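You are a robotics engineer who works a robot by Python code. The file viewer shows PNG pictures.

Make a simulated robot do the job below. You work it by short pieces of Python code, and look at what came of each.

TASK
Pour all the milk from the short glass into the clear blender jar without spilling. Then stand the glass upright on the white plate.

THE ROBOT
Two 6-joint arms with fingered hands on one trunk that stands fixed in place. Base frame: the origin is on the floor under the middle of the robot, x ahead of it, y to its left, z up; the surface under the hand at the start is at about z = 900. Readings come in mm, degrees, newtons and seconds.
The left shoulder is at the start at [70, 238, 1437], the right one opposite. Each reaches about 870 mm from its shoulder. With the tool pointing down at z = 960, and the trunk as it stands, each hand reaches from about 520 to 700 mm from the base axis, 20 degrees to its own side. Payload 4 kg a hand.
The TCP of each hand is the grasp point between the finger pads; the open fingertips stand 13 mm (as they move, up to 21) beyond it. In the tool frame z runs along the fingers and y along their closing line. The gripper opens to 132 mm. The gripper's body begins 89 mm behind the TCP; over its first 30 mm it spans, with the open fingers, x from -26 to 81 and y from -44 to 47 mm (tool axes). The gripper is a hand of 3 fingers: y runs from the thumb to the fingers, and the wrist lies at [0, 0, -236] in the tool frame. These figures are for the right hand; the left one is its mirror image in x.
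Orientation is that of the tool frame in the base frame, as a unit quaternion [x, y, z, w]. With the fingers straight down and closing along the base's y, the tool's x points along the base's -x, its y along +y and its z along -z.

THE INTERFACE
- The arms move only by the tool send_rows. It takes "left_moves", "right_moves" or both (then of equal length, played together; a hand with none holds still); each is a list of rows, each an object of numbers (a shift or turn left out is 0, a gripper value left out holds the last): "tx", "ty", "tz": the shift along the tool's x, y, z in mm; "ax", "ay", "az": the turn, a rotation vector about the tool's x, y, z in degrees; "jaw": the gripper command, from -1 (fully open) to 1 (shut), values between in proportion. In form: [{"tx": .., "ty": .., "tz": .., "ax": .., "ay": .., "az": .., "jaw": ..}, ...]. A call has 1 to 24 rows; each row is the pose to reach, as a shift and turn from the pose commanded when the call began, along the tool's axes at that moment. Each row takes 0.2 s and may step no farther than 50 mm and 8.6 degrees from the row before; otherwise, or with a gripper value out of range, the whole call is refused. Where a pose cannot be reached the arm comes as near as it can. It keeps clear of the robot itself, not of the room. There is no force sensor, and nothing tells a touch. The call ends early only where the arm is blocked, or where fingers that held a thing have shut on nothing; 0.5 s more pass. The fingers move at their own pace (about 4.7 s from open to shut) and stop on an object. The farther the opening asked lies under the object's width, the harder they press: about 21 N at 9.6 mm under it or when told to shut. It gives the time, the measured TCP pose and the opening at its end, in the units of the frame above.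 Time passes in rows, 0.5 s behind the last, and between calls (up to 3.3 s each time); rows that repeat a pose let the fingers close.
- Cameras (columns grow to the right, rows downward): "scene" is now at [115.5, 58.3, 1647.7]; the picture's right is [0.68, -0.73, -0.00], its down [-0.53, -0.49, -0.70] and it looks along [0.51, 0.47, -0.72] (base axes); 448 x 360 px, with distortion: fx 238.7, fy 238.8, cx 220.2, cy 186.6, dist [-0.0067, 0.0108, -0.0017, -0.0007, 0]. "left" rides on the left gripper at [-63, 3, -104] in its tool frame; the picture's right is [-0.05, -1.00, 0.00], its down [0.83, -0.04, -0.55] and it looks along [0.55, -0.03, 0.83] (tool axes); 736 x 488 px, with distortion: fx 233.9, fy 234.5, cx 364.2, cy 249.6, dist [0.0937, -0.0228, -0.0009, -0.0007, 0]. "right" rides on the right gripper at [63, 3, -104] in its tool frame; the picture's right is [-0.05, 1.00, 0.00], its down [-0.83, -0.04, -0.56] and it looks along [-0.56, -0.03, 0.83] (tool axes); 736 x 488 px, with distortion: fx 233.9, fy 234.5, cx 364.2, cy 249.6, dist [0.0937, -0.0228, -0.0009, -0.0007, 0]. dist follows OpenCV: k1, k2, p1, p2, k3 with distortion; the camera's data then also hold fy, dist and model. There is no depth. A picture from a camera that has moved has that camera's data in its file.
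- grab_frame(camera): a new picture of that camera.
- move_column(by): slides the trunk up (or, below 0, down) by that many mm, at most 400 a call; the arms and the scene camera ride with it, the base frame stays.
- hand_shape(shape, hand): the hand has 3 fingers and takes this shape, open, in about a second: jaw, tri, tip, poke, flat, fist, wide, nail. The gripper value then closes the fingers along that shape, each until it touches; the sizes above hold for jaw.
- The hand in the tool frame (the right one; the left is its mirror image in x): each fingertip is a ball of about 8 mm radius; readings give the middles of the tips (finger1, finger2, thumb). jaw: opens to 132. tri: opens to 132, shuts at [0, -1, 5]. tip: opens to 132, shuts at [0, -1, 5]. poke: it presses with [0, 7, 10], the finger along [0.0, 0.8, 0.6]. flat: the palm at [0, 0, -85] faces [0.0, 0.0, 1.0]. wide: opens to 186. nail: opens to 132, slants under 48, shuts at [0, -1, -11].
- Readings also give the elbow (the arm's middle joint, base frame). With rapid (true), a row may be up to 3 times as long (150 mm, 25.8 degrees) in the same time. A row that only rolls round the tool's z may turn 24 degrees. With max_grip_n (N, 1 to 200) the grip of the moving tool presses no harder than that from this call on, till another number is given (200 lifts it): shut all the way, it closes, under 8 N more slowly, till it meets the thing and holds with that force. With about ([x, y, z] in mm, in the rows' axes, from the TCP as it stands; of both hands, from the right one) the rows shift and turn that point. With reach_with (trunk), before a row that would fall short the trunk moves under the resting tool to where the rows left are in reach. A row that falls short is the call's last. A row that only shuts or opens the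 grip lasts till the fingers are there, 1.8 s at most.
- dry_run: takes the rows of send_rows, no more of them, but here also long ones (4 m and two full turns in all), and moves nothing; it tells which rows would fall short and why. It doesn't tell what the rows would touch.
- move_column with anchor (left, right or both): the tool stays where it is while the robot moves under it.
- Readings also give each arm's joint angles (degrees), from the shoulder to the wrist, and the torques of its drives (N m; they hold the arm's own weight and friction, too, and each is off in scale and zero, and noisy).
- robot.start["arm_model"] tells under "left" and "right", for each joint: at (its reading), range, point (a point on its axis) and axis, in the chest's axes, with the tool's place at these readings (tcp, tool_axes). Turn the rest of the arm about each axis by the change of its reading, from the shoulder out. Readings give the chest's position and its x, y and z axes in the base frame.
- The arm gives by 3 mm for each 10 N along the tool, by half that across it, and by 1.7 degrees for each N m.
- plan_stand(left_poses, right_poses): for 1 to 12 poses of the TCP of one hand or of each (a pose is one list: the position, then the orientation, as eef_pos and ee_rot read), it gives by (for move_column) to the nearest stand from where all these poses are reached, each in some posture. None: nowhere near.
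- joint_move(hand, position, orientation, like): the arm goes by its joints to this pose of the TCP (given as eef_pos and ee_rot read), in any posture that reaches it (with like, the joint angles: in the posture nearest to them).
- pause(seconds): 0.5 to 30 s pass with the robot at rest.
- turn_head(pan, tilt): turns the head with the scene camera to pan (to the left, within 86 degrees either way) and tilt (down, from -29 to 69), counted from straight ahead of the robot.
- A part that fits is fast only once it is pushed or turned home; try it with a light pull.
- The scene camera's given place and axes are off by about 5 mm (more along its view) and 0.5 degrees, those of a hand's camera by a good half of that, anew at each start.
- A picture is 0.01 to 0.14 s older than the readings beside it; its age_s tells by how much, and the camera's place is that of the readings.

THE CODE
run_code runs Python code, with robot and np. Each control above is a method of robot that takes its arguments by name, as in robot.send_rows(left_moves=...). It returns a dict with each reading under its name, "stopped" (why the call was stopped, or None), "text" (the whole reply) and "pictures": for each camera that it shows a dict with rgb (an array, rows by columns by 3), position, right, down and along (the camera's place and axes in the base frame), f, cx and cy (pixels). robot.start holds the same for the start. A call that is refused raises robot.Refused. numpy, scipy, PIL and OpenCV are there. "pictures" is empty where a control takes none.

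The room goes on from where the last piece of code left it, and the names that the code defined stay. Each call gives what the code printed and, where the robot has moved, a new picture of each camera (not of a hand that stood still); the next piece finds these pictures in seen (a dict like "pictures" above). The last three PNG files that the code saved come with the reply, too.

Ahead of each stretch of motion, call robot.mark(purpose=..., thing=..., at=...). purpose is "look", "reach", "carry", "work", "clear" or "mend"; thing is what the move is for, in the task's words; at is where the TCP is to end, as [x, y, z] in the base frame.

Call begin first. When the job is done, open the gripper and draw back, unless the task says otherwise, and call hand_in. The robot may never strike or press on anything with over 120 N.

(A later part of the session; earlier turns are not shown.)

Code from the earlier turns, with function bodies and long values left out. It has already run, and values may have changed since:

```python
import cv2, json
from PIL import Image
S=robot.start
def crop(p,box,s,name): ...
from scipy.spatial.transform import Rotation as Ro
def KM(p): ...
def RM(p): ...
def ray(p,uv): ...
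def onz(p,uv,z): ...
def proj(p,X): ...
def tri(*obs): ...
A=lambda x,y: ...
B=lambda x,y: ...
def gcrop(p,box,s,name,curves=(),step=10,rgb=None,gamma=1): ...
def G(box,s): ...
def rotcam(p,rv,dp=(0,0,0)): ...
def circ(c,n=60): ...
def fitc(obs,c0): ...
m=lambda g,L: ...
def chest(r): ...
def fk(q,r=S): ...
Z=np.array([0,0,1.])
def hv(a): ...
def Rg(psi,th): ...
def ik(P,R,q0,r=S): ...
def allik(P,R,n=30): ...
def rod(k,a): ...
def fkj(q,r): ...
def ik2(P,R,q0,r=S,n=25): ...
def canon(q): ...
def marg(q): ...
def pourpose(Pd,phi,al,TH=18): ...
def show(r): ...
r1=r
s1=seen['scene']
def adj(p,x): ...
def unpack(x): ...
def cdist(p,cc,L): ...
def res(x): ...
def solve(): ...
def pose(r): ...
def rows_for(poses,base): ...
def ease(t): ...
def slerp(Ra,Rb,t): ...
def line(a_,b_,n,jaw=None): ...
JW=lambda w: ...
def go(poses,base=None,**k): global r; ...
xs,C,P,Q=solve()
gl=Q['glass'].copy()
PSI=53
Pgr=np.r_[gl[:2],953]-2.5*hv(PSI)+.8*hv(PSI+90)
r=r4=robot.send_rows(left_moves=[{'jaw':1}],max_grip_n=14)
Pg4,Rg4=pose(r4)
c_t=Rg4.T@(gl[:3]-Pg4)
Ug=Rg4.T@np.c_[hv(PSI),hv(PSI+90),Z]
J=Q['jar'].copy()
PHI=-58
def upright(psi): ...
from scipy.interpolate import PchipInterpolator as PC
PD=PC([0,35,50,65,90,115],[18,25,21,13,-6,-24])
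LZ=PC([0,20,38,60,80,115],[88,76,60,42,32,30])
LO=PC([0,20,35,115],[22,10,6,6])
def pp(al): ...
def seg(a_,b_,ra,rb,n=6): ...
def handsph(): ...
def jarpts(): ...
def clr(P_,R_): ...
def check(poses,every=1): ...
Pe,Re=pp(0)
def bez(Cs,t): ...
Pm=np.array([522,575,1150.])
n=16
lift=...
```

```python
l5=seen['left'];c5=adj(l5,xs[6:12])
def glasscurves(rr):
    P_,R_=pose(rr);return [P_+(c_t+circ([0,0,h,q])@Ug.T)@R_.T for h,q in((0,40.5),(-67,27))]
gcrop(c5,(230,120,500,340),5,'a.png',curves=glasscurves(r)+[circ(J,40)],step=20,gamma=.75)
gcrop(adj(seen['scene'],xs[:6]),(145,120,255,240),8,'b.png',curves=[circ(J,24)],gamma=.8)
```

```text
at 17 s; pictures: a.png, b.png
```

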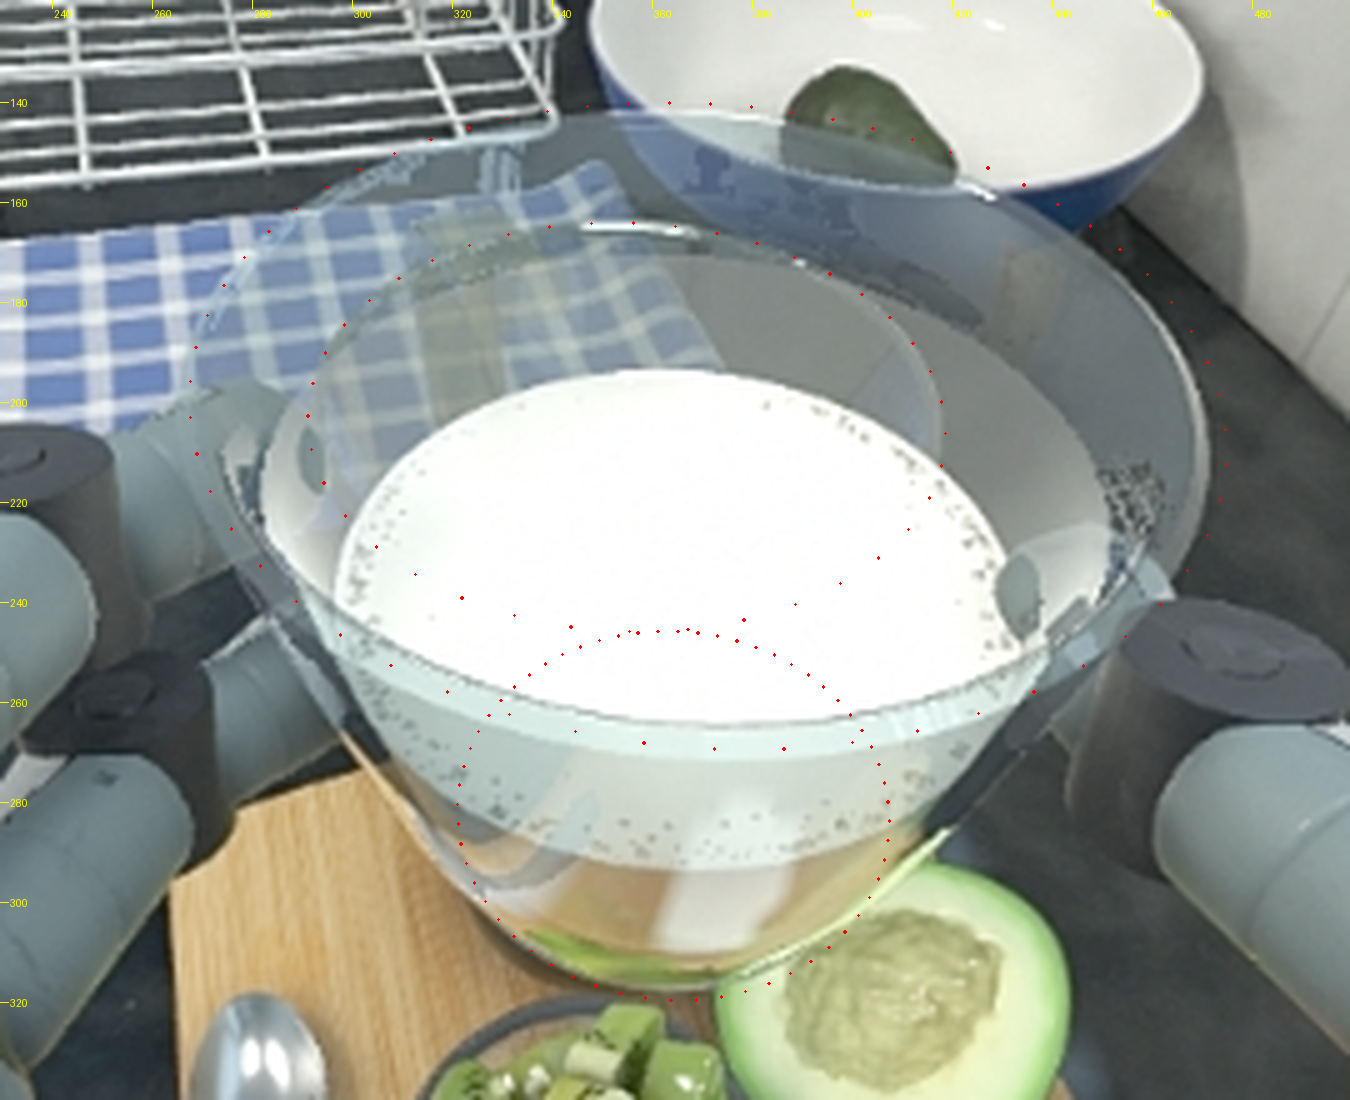

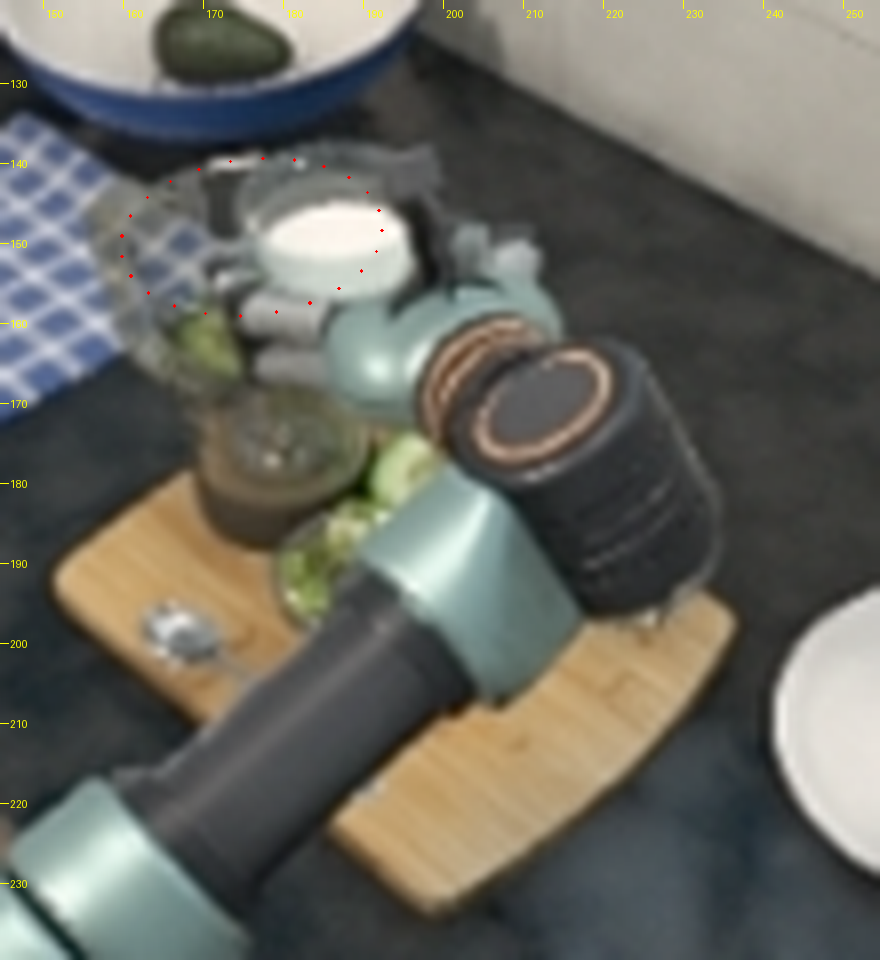

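```python
Pc,Rc=pose(r);n=12;pa=[]
for i in range(1,n+1):
    t=i/n;Pa,Ra=pp(27*ease(np.clip((t-.3)/.7,0,1)));s=ease(min(1,t/.9))
    pa.append((Pa+(Pc-Pe)*(1-s),slerp(Rc@Re.T,np.eye(3),s)@Ra))
check(pa,2)
robot.mark(purpose='work',thing='pour the milk into the blender jar',at=pa[-1][0].tolist())
r6=go(pa)
l6=robot.grab_frame(camera='left')['pictures']['left']
P_,R_=pose(r);lipw=P_+R_@(c_t+Ug@(40*hv(PHI)));print(lipw-J[:3])
gcrop(adj(l6,xs[6:12]),(230,110,560,400),4,'a.png',curves=glasscurves(r)+[circ(J,40),lipw],step=20,gamma=.8)
```

```text
0 [ 522.9  576.8 1151.2] [  7.5  25.2   0.  100.1 136.1  80.9 -20.5] 0.1 marg 28 clr (61, 28) step 2 0.1
2 [ 518.   590.3 1150.9] [  7.2  27.5   0.   99.5 137.8  81.4 -19.1] 0.1 marg 26 clr (56, 23) step 9 0.6
4 [ 510.8  612.1 1150.9] [  8.1  30.5   0.   97.4 140.7  83.3 -19. ] 0.0 marg 23 clr (50, 22) step 12 2.3
6 [ 505.3  633.9 1152.2] [ 13.2  31.9   0.   92.4 144.2  88.8 -25.7] 0.0 marg 20 clr (43, 20) step 11 5.0
8 [ 501.6  650.5 1153.5] [ 19.2  32.6   0.   86.5 147.3  93.8 -34.5] 0.0 marg 17 clr (38, 21) step 7 5.0
10 [ 500.9  656.1 1153.8] [ 23.   32.5   0.   82.6 148.5  96.4 -40.7] 0.3 marg 16 clr (35, 20) step 1 2.7
11 [ 501.1  656.1 1153.7] [ 23.6  32.4   0.   82.  148.5  96.7 -41.6] 0.0 marg 16 clr (35, 19) step 0 0.9
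stopped None
clock 19.3
left_eef_pos [499.8, 657.4, 1153.4]
left_ee_rot [-0.472, 0.717, 0.442, 0.259]
left_gripper_width 63.6
left_fingertips [[-12.7, 42.1, 5.1], [11.7, 36.7, 4.4], [-0.3, -41.8, 4.1]]
left_joint angles [22.2, 33.1, 0.0, 84.0, 149.3, 97.6, -41.5]
left_joint torques [12.98, 9.33, -0.35, 5.41, -1.2, -0.25, 0.01]
left_elbow [200.1, 410.5, 1197.5]
chest position [3.8, 1.7, 1435.0]
[-8.  -2.  69.8]
at 20 s; pictures: scene, left, a.png
```

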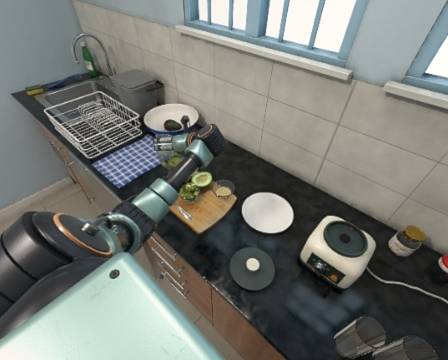

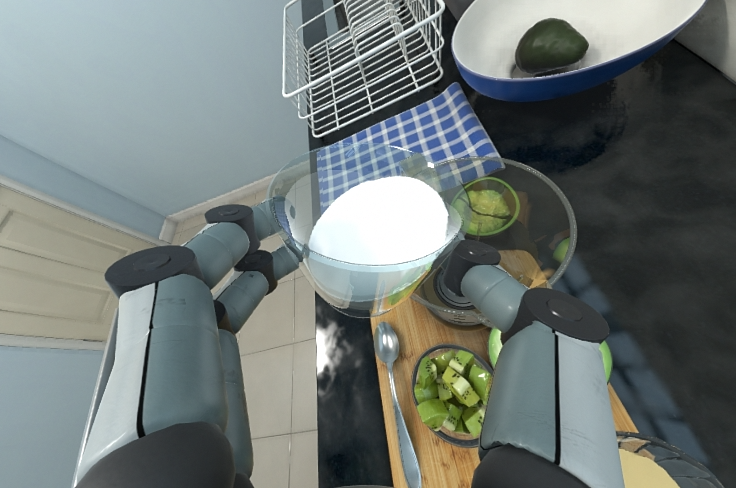

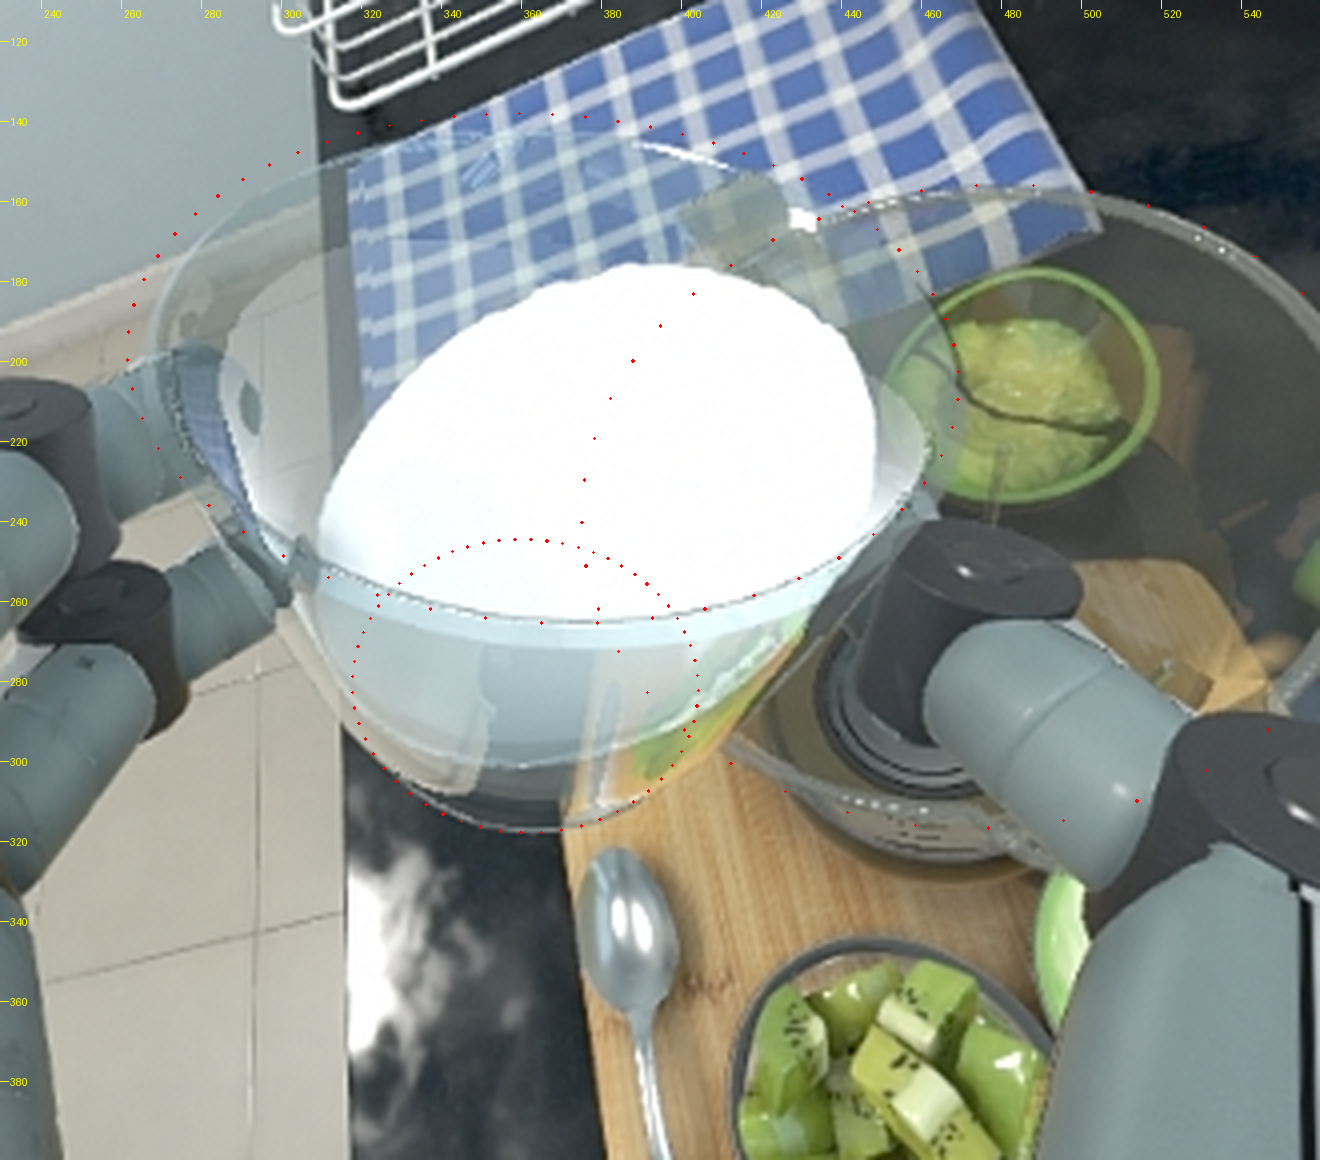

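```python
als=27+np.cumsum([1.5,2.5,2.5]+[2.2]*19+[1.7,1])
pb=[pp(x) for x in als]
robot.mark(purpose='work',thing='pour the milk into the blender jar',at=pb[-1][0].tolist())
r7=go(pb);print(als[-1])
P_,R_=pose(r);lipw=P_+R_@(c_t+Ug@(40*hv(PHI)));print(lipw-J[:3])
```

```text
stopped None
clock 25.2
left_eef_pos [510.1, 677.3, 1157.5]
left_ee_rot [-0.144, 0.867, 0.474, -0.046]
left_gripper_width 63.6
left_fingertips [[-12.7, 42.1, 5.1], [11.7, 36.7, 4.4], [-0.3, -41.8, 4.1]]
left_joint angles [35.8, 31.4, 0.0, 66.8, 147.7, 100.3, -97.5]
left_joint torques [15.27, 8.58, -0.72, 5.41, -1.09, -0.26, 0.12]
left_elbow [253.0, 402.9, 1230.9]
chest position [3.9, 1.6, 1435.0]
78.00000000000001
[-5.7 -0.3 32.1]
at 25 s; pictures: scene, left
```

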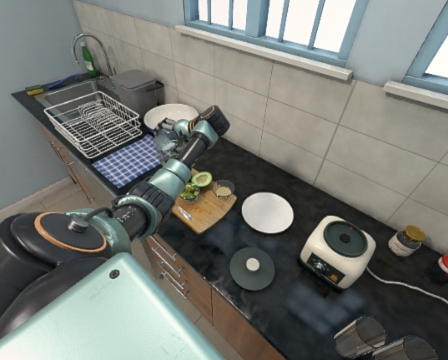

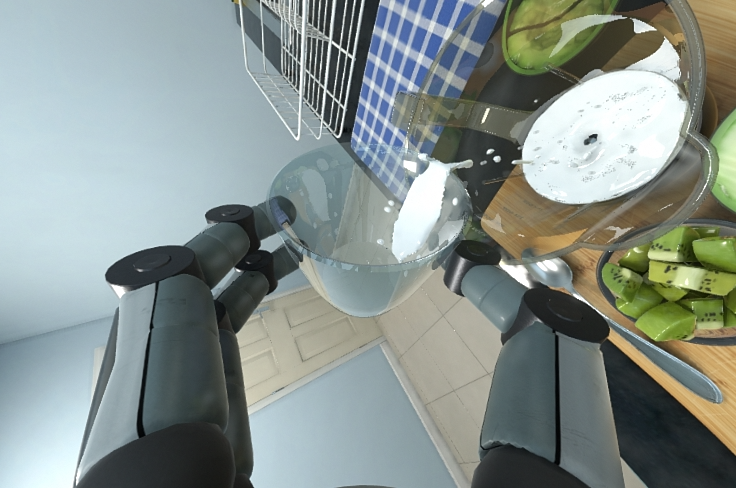

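```python
pc=[pp(78+(116-78)*ease(i/13)) for i in range(1,14)]
robot.mark(purpose='work',thing='pour the milk into the blender jar',at=pc[-1][0].tolist())
r8=go(pc)
r=robot.pause(seconds=1.5)
P_,R_=pose(r);lipw=P_+R_@(c_t+Ug@(40*hv(PHI)));print(lipw-J[:3])
l8=robot.grab_frame(camera='left')['pictures']['left']
gcrop(l8,(230,0,680,330),3,'a.png',step=50)
```

```text
stopped None
clock 28.6
left_eef_pos [537.8, 685.6, 1170.5]
left_ee_rot [0.216, 0.789, 0.54, -0.2]
left_gripper_width 63.6
left_fingertips [[-12.7, 42.1, 5.1], [11.7, 36.7, 4.4], [-0.3, -41.8, 4.1]]
left_joint angles [32.6, 28.5, 0.0, 66.8, 134.7, 88.3, -138.7]
left_joint torques [15.01, 8.47, -0.49, 5.51, -1.17, -0.26, 0.01]
left_elbow [245.0, 390.5, 1213.3]
chest position [3.8, 1.6, 1435.0]
[-6.7  1.6 29.6]
at 30 s; pictures: scene, left, a.png
```

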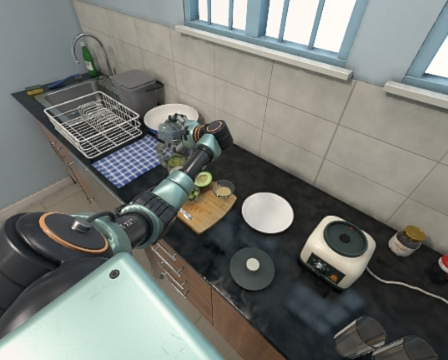

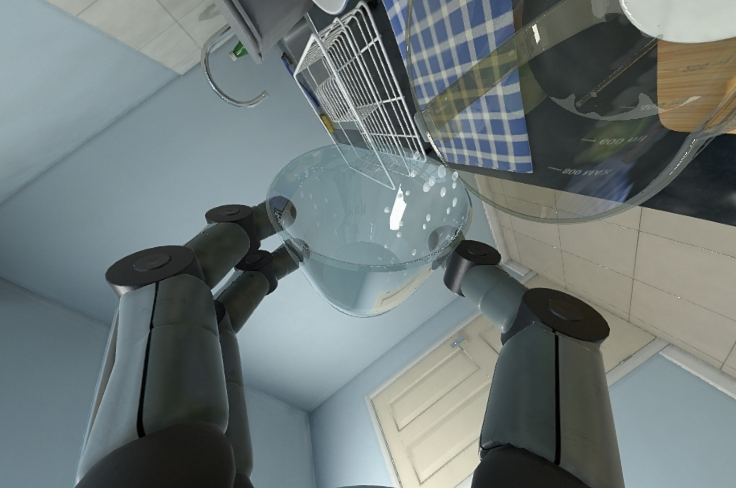

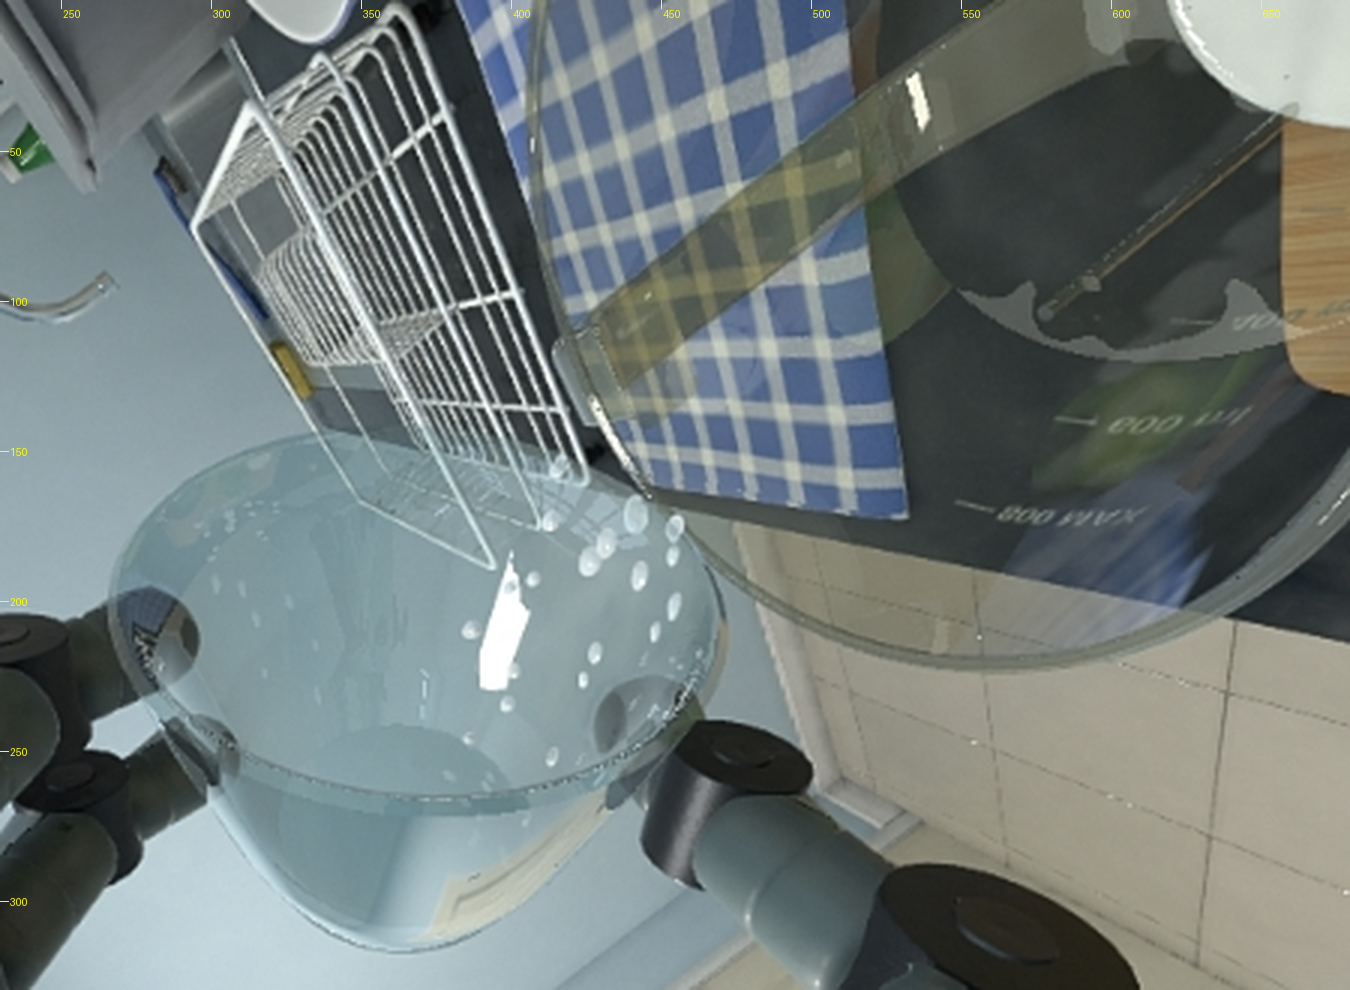

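```python
knob=tri((C['s'],(253,264)),(C['0'],(511,97)));print('knob',knob)
print('lid edge',[onz(C['s'],uv,912) for uv in((230,268),(275,270),(252,247),(254,290))])
print('base',[onz(C['s'],uv,z) for uv,z in(((299,262),902),((301,253),940),((328,216),990),((342,290),902))])
PL=Q['plate']
for ps in (8,12,16,20,25,30,35,40):
    R_=upright(ps);Pp=np.r_[PL[:2],907+67]-R_@c_t
    q,e=ik2(Pp,R_,[12,-3,0,63,97,30,0],r);_,_,Jm,ps_=fkj(q,r);qq,_=ik2(Pp+[0,0,70],R_,q,r)
    print(ps,q,'wrist',ps_[4],'ax6',np.round(Jm[3:,4]/200,2).tolist(),'to knob',round(np.linalg.norm(ps_[4][:2]-knob[0][:2])),'up70',qq[4:6])
def wristmarks(rr):
    Pm_,Rm_,Jm,ps_=fkj(np.array(rr['left_joint angles']),rr);P_,R_=pose(rr);W=P_-236*R_[:,2];ax=Jm[3:,4]/200
    u=R_[:,2];v=np.cross(ax,u);t=np.linspace(0,6.28,24)
    return [W+np.outer(np.arange(-80,81,10),ax)]+[W+h*ax+35*(np.outer(np.cos(t),u)+np.outer(np.sin(t),v)) for h in(-50,50)],ax
cv,ax=wristmarks(r1);print(ax);gcrop(adj(s1,xs[:6]),(165,190,285,310),7,'a.png',curves=cv,gamma=.7)
cv,ax=wristmarks(r);print(ax);gcrop(adj(seen['scene'],xs[:6]),(140,95,260,215),7,'b.png',curves=cv,gamma=.7)
cv,ax=wristmarks(S);print(ax);gcrop(C['s'],(90,0,220,140),7,'c.png',curves=cv,gamma=.7)
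```

```text
knob (array([449.1, 214. , 934.2]), [0.2, 0.2])
lid edge [array([397.9, 265.3, 912. ]), array([491.3, 154. , 912. ]), array([507.4, 259.4, 912. ]), array([394.4, 165.5, 912. ])]
base [array([574.7, 111.6, 902. ]), array([584., 120., 940.]), array([740.5, 117.3, 990. ]), array([582.4, -33.3, 902. ])]
8 [ 8.2  4.5  0.  66.2 99.2  6.2 -3. ] wrist [ 440.7  275.3 1009.9] ax6 [0.26, 0.09, 0.96] to knob 62 up70 [157.7  15.9]
12 [ 8.7  2.6  0.  65.7 96.3 10.8 -0.7] wrist [ 443.6  259.5 1009.9] ax6 [0.27, 0.07, 0.96] to knob 46 up70 [144.2  18.4]
16 [ 9.5  0.8  0.  64.8 93.7 15.4  1.3] wrist [ 447.5  243.9 1009.7] ax6 [0.27, 0.05, 0.96] to knob 30 up70 [133.4  21.3]
20 [10.5 -1.   0.  63.6 91.7 20.   2.8] wrist [ 452.5  228.7 1009.9] ax6 [0.28, 0.05, 0.96] to knob 15 up70 [124.4  24.5]
25 [12.2 -3.1  0.  61.1 89.1 25.8  5.2] wrist [ 460.2  210.2 1009.8] ax6 [0.29, 0.03, 0.96] to knob 12 up70 [115.4  28.9]
30 [14.4 -5.   0.  57.9 86.8 31.7  7.7] wrist [ 469.5  192.5 1009.7] ax6 [0.3, 0.02, 0.95] to knob 30 up70 [108.2  33.7]
35 [17.2 -6.7  0.  53.7 85.  37.7 10.3] wrist [ 480.2  175.6 1009.7] ax6 [0.33, 0.01, 0.95] to knob 49 up70 [102.5  38.8]
40 [20.7 -8.1  0.  48.2 83.6 43.8 13.4] wrist [ 492.6  159.8 1009.6] ax6 [0.36, -0.01, 0.93] to knob 70 up70 [98.  44.2]
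[-0.2  0.5  0.9]
[-0.3  0.3  0.9]
[0.2 1.  0. ]
at 30 s; pictures: a.png, b.png, c.png
```

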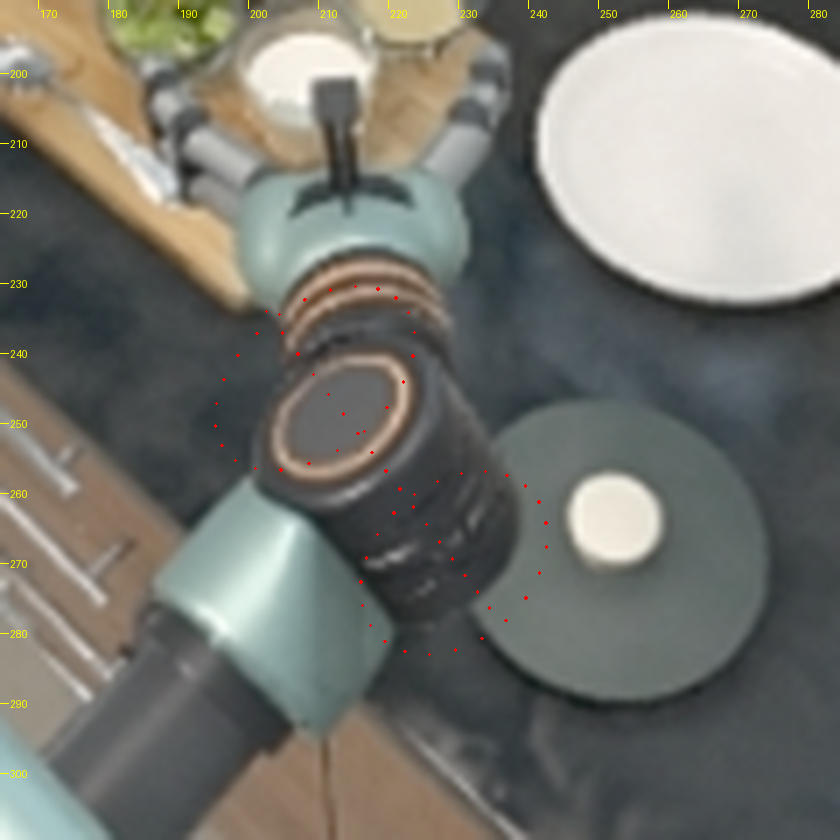

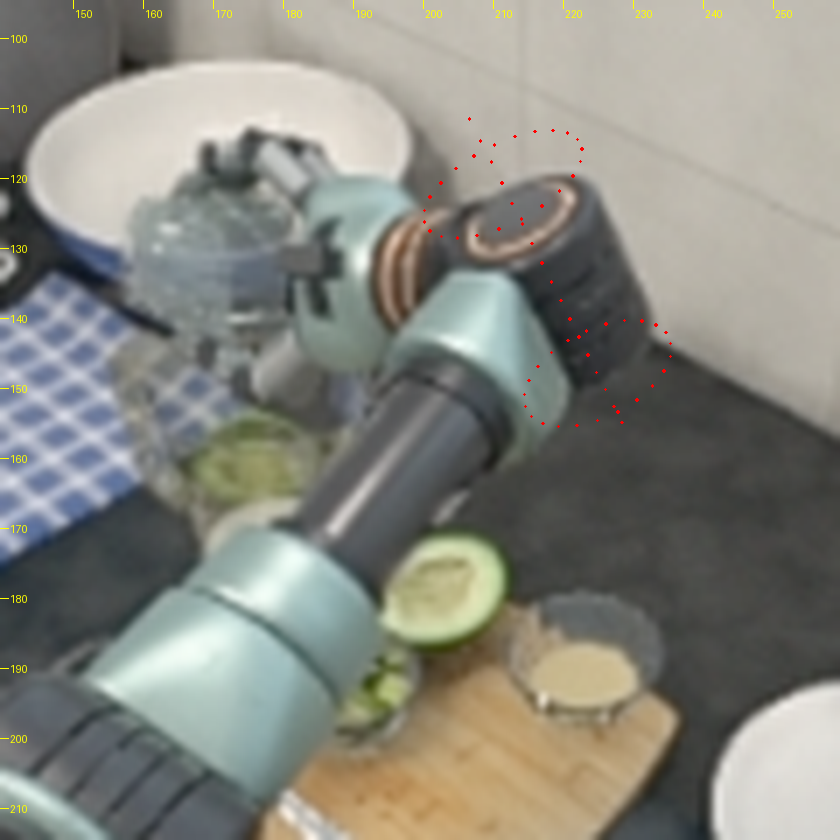

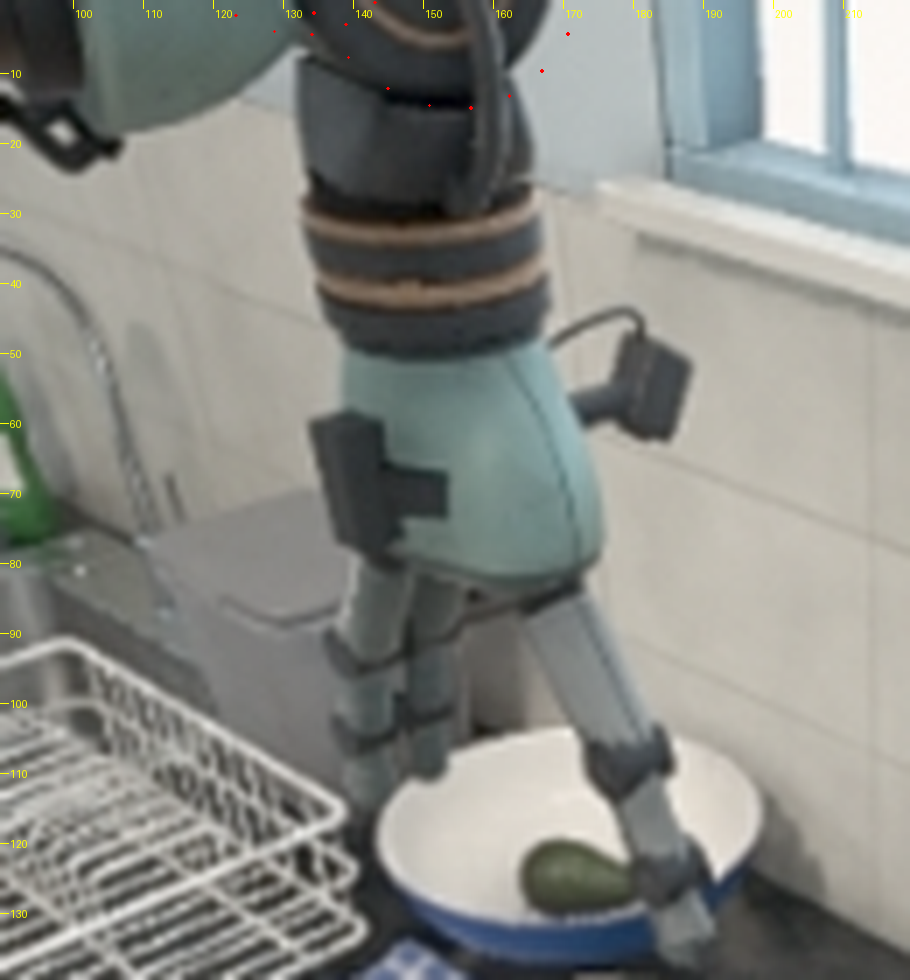

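```python
n=17
w=np.array([.35,.7]+[1]*(n-4)+[.7,.35]);back=[pp(116-(116-28)*x) for x in np.cumsum(w)/w.sum()]
Rp=upright(35);Pp=np.r_[PL[:2],907+67]-Rp@c_t;Ph=Pp+[0,0,22]
def carry(Pc,Rc,n=22):
    return [(bez([Pc,[535,540,1190],[Ph[0]-10,Ph[1]+20,1120],Ph],ease(i/n)),slerp(Rc,Rp,ease(min(1,i/n/.85)))) for i in range(1,n+1)]
check(back+carry(*back[-1]))
```

```text
0 [ 537.5  686.6 1170.6] [  34.5   28.2    0.    64.2  134.7   88.2 -136.7] 0.2 marg 27 clr (27, 53) step 1 2.2
1 [ 534.   687.1 1169.8] [  35.4   28.6    0.    63.7  136.5   89.8 -132.9] 0.0 marg 25 clr (26, 52) step 4 5.0
2 [ 528.9  687.1 1168.4] [  36.3   29.2    0.    63.4  139.    91.9 -127.3] 0.0 marg 23 clr (24, 49) step 5 7.2
3 [ 524.   686.3 1166.5] [  36.9   29.8    0.    63.4  141.4   93.9 -121.3] 0.0 marg 21 clr (21, 45) step 5 7.2
4 [ 519.4  684.8 1164.4] [  37.1   30.4    0.    63.7  143.6   95.6 -114.9] 0.0 marg 19 clr (19, 41) step 5 7.2
5 [ 515.1  682.4 1161.8] [  37.1   30.8    0.    64.2  145.6   97.2 -108.2] 0.0 marg 18 clr (17, 36) step 5 7.3
6 [ 511.3  679.3 1159. ] [  37.1   31.1    0.    64.5  147.    98.7 -101. ] 0.0 marg 16 clr (15, 32) step 6 7.5
7 [ 508.2  675.6 1156.6] [ 37.   31.2   0.   65.1 148.1 100.  -93.7] 0.0 marg 15 clr (14, 29) step 5 7.5
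8 [ 505.7  671.6 1155.4] [ 36.6  31.2   0.   66.  148.9 101.  -86.6] 0.2 marg 14 clr (15, 26) step 5 7.3
9 [ 504.   667.9 1154.6] [ 35.7  31.4   0.   67.5 149.5 101.8 -79.6] 0.2 marg 13 clr (16, 22) step 4 6.9
10 [ 502.8  664.3 1153.7] [ 34.6  31.3   0.   69.2 149.8 102.1 -72.8] 0.2 marg 13 clr (18, 19) step 4 6.8
11 [ 502.1  661.3 1153.3] [ 33.2  31.3   0.   71.2 149.8 102.1 -66.2] 0.3 marg 13 clr (20, 16) step 3 6.5
12 [ 501.8  658.9 1153.3] [ 31.5  31.3   0.   73.4 149.5 101.6 -60. ] 0.0 marg 13 clr (23, 15) step 2 6.2
13 [ 502.   657.  1153.3] [ 29.8  31.3   0.   75.4 148.9 100.7 -54. ] 0.0 marg 14 clr (27, 15) step 2 6.1
14 [ 502.1  656.4 1153.3] [ 27.3  31.6   0.   78.2 148.6  99.2 -48.3] 0.0 marg 15 clr (30, 17) step 1 5.9
15 [ 501.7  656.3 1153.6] [ 25.1  32.1   0.   80.5 148.6  97.9 -44.5] 0.0 marg 15 clr (33, 18) step 0 4.1
16 [ 501.3  656.2 1153.7] [ 24.   32.3   0.   81.7 148.5  97.2 -42.6] 0.1 marg 15 clr (34, 19) step 0 2.0
17 [ 501.8  654.4 1154.2] [ 23.8  32.3   0.   82.2 148.6  97.2 -42.6] 0.0 marg 15 clr (34, 19) step 2 0.4
18 [ 503.5  649.  1155.8] [ 23.   32.1   0.   83.9 148.8  97.2 -42.7] 0.1 marg 15 clr (36, 20) step 6 1.2
19 [ 506.4  639.9 1158. ] [ 21.9  31.8   0.   86.4 149.1  97.1 -42.9] 0.2 marg 15 clr (38, 21) step 10 1.9
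20 [ 510.9  626.8 1160.3] [ 20.6  31.    0.   89.5 149.   96.7 -43. ] 0.0 marg 15 clr (41, 23) step 14 2.6
21 [ 517.2  609.8 1162.3] [ 19.2  29.7   0.   92.9 148.6  95.8 -43.3] 0.0 marg 15 clr (48, 26) step 18 3.2
22 [ 525.5  588.9 1163.1] [ 17.9  27.6   0.   96.1 147.5  94.3 -43.7] 0.0 marg 17 clr (61, 32) step 23 3.7
23 [ 535.9  564.3 1162.2] [ 16.6  24.5   0.   98.9 145.6  91.9 -44.3] 0.0 marg 18 clr (80, 44) step 27 4.1
24 [ 548.2  536.7 1158.9] [ 15.4  20.5   0.  101.  143.   88.4 -44.8] 0.0 marg 21 clr (87, 64) step 30 4.4
25 [ 562.2  507.  1152.7] [ 14.3  15.8   0.  102.1 139.8  83.8 -45.2] 0.0 marg 24 clr (100, 88) step 33 4.6
26 [ 577.1  476.1 1143.6] [ 13.2  10.8   0.  102.1 136.4  78.1 -45. ] 0.0 marg 28 clr (117, 116) step 35 4.6
27 [ 592.4  445.5 1131.3] [ 12.1   6.    0.  100.9 132.9  71.6 -44.1] 0.0 marg 29 clr (140, 145) step 36 4.5
28 [ 607.4  416.3 1116.2] [ 11.2   1.8   0.   98.6 129.3  64.8 -42.2] 0.0 marg 25 clr (164, 173) step 36 4.3
29 [ 621.3  389.8 1098.6] [ 10.5  -1.5   0.   95.2 125.6  58.2 -39.1] 0.0 marg 22 clr (187, 200) step 35 4.0
30 [ 633.6  366.7 1079.2] [ 10.1  -3.9   0.   91.1 121.5  52.1 -35. ] 0.0 marg 19 clr (207, 223) step 32 3.5
31 [ 643.8  347.8 1058.9] [ 10.1  -5.4   0.   86.3 116.9  46.9 -29.7] 0.0 marg 18 clr (225, 243) step 30 3.0
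32 [ 651.7  333.1 1038.5] [ 10.5  -6.3   0.   81.3 111.8  42.8 -23.6] 0.0 marg 17 clr (242, 261) step 26 2.4
33 [ 657.5  322.4 1019.1] [ 11.3  -6.7   0.   76.3 106.4  39.8 -17. ] 0.0 marg 16 clr (254, 274) step 23 1.7
34 [ 661.4  315.2 1001.7] [ 12.2  -6.9   0.   71.4 101.2  38.2 -10.7] 0.0 marg 16 clr (263, 284) step 19 0.9
35 [663.8 310.8 987. ] [13.4 -7.1  0.  67.1 96.9 37.7 -5.4] 0.0 marg 16 clr (270, 291) step 15 0.2
36 [665.1 308.4 976. ] [14.4 -7.1  0.  63.6 93.7 37.6 -1.4] 0.0 marg 16 clr (274, 295) step 11 0.0
37 [665.6 307.3 969.1] [14.9 -7.1  0.  61.6 91.9 37.5  1. ] 0.2 marg 16 clr (275, 297) step 7 0.0
38 [665.8 307.  966.8] [15.2 -7.1  0.  60.8 91.1 37.6  2. ] 0.1 marg 16 clr (276, 297) step 2 0.0
at 30 s; pictures: none, as the robot has not moved
```

```python
robot.mark(purpose='work',thing='tip the empty glass back over the blender jar',at=back[-1][0].tolist())
r9=go(back);l9=robot.grab_frame(camera='left')['pictures']['left']
Image.fromarray(l9['rgb']).resize((1472,976),Image.LANCZOS).save('b.png')
if r9['stopped'] is None and np.linalg.norm(pose(r)[0]-back[-1][0])<6:
    robot.mark(purpose='carry',thing='glass to the white plate',at=Ph.tolist())
    r10=go(carry(*pose(r)))
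    l10=robot.grab_frame(camera='left')['pictures']['left']
    gcrop(adj(l10,xs[6:12]),(130,100,610,488),2.8,'a.png',curves=glasscurves(r)+[circ(PL,90)],step=50,gamma=1.8)
```

```text
stopped None
clock 33.8
left_eef_pos [502.1, 655.9, 1153.4]
left_ee_rot [-0.47, 0.72, 0.443, 0.252]
left_gripper_width 63.6
left_fingertips [[-12.7, 42.1, 5.1], [11.7, 36.7, 4.4], [-0.3, -41.8, 4.1]]
left_joint angles [23.2, 32.8, 0.0, 83.1, 149.1, 97.7, -42.6]
left_joint torques [12.35, 10.38, -0.46, 5.68, -0.97, -0.14, 0.03]
left_elbow [204.6, 413.0, 1199.3]
chest position [3.4, 1.5, 1435.0]
stopped None
clock 39.1
left_eef_pos [663.8, 307.6, 965.8]
left_ee_rot [-0.239, 0.762, 0.184, 0.573]
left_gripper_width 63.6
left_fingertips [[-12.7, 42.1, 5.1], [11.7, 36.7, 4.4], [-0.3, -41.8, 4.1]]
left_joint angles [13.9, -7.1, 0.0, 62.6, 91.6, 37.4, 1.1]
left_joint torques [12.23, -0.59, -0.57, 6.59, -0.6, 0.04, 0.04]
left_elbow [176.4, 201.1, 1134.8]
chest position [5.4, 0.9, 1435.4]
at 39 s; pictures: scene, left, b.png, a.png
```

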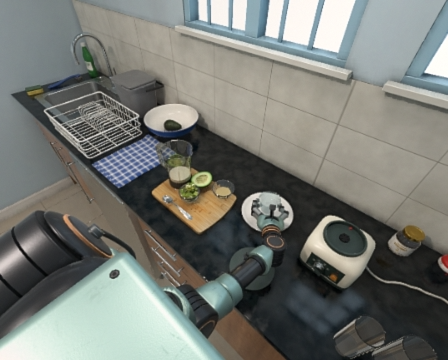

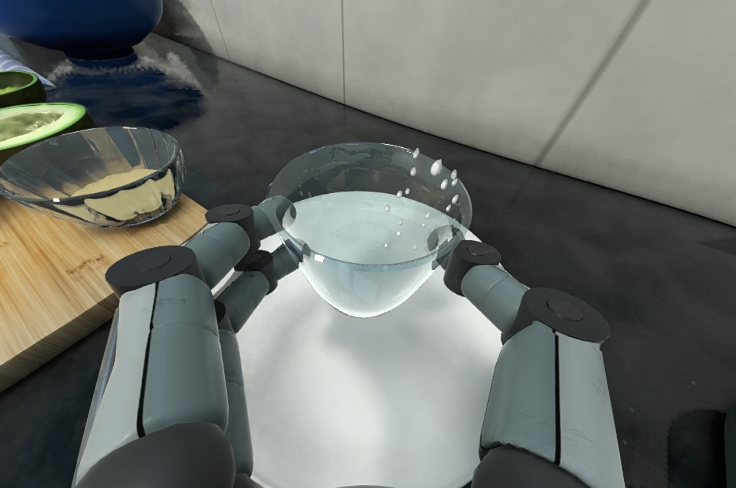

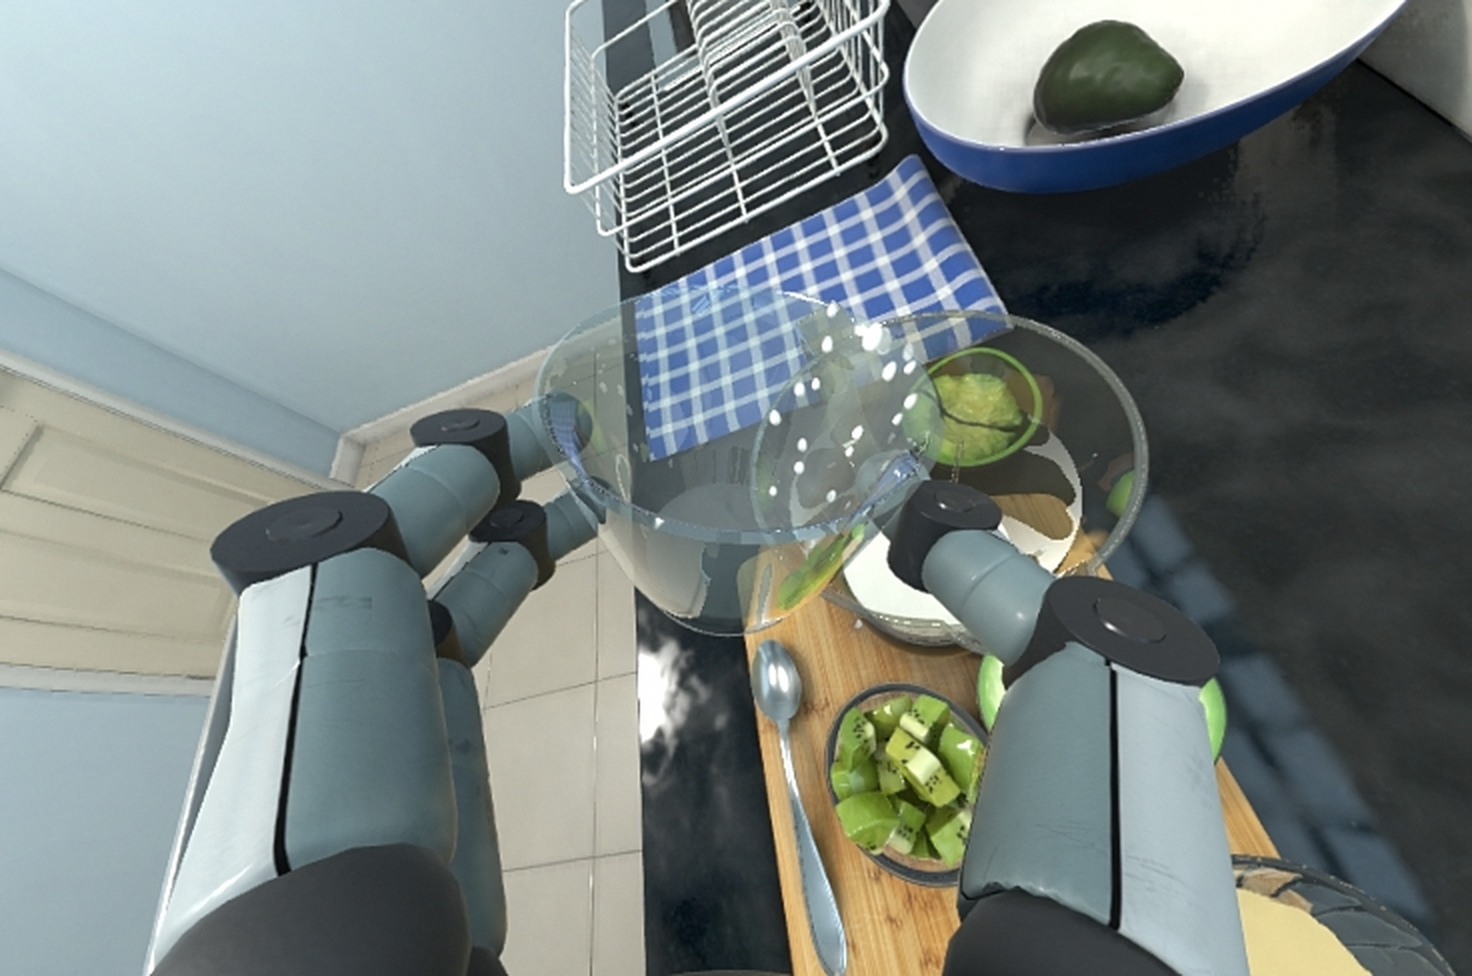

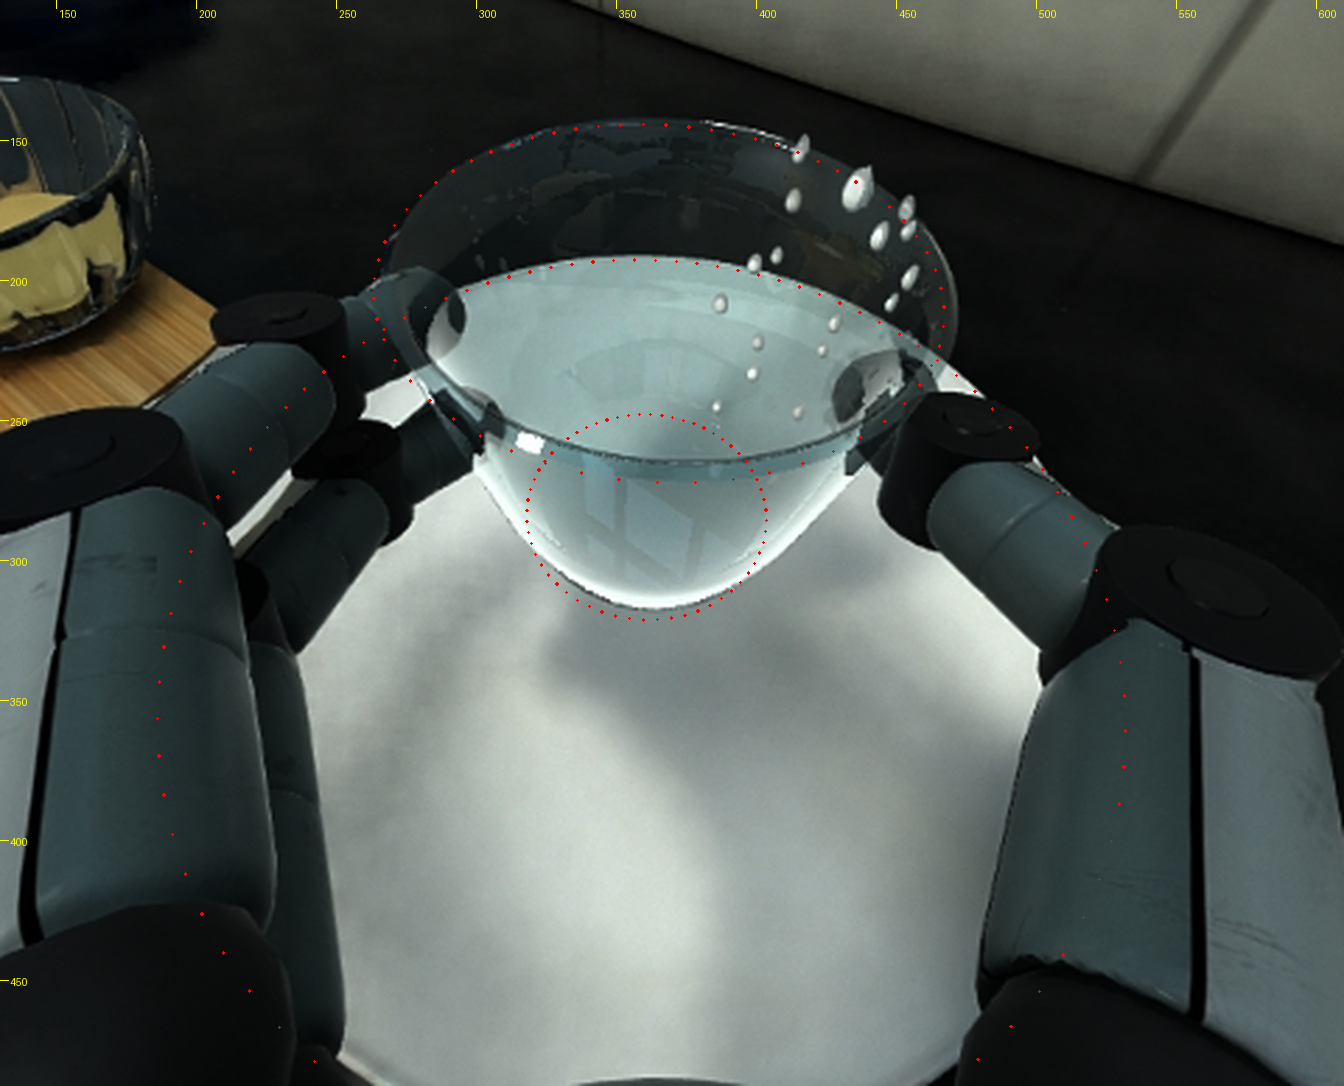

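```python
Pd_=np.r_[Pp[:2],944.5]
robot.mark(purpose='carry',thing='glass onto the white plate',at=Pd_.tolist())
r11=go(line(pose(r),(Pd_,Rp),6))
l11=robot.grab_frame(camera='left')['pictures']['left']
gcrop(l11,(130,100,610,488),2.8,'a.png',step=50,gamma=1.8)
def shift(p,q_,box):
    g1=cv2.cvtColor(p['rgb'],cv2.COLOR_RGB2GRAY)[box[1]:box[3],box[0]:box[2]].astype(np.float32);g2=cv2.cvtColor(q_['rgb'],cv2.COLOR_RGB2GRAY)[box[1]:box[3],box[0]:box[2]].astype(np.float32)
    return np.round(cv2.findTransformECC(g1,g2,np.eye(2,3,dtype=np.float32),cv2.MOTION_TRANSLATION)[1][:,2],2).tolist()
print('droplet shift',shift(l10,l11,(405,142,465,185)))
```

```text
stopped None
clock 40.6
left_eef_pos [668.3, 306.9, 946.4]
left_ee_rot [-0.239, 0.761, 0.184, 0.574]
left_gripper_width 63.6
left_fingertips [[-12.7, 42.1, 5.1], [11.7, 36.7, 4.4], [-0.3, -41.8, 4.1]]
left_joint angles [16.4, -6.8, 0.0, 55.1, 85.5, 37.6, 9.3]
left_joint torques [12.83, -1.19, -0.58, 6.27, -0.74, 0.38, 0.09]
left_elbow [188.9, 201.5, 1140.8]
chest position [5.5, 1.0, 1435.4]
droplet shift [1.4900000095367432, 1.399999976158142]
at 41 s; pictures: scene, left, a.png
```

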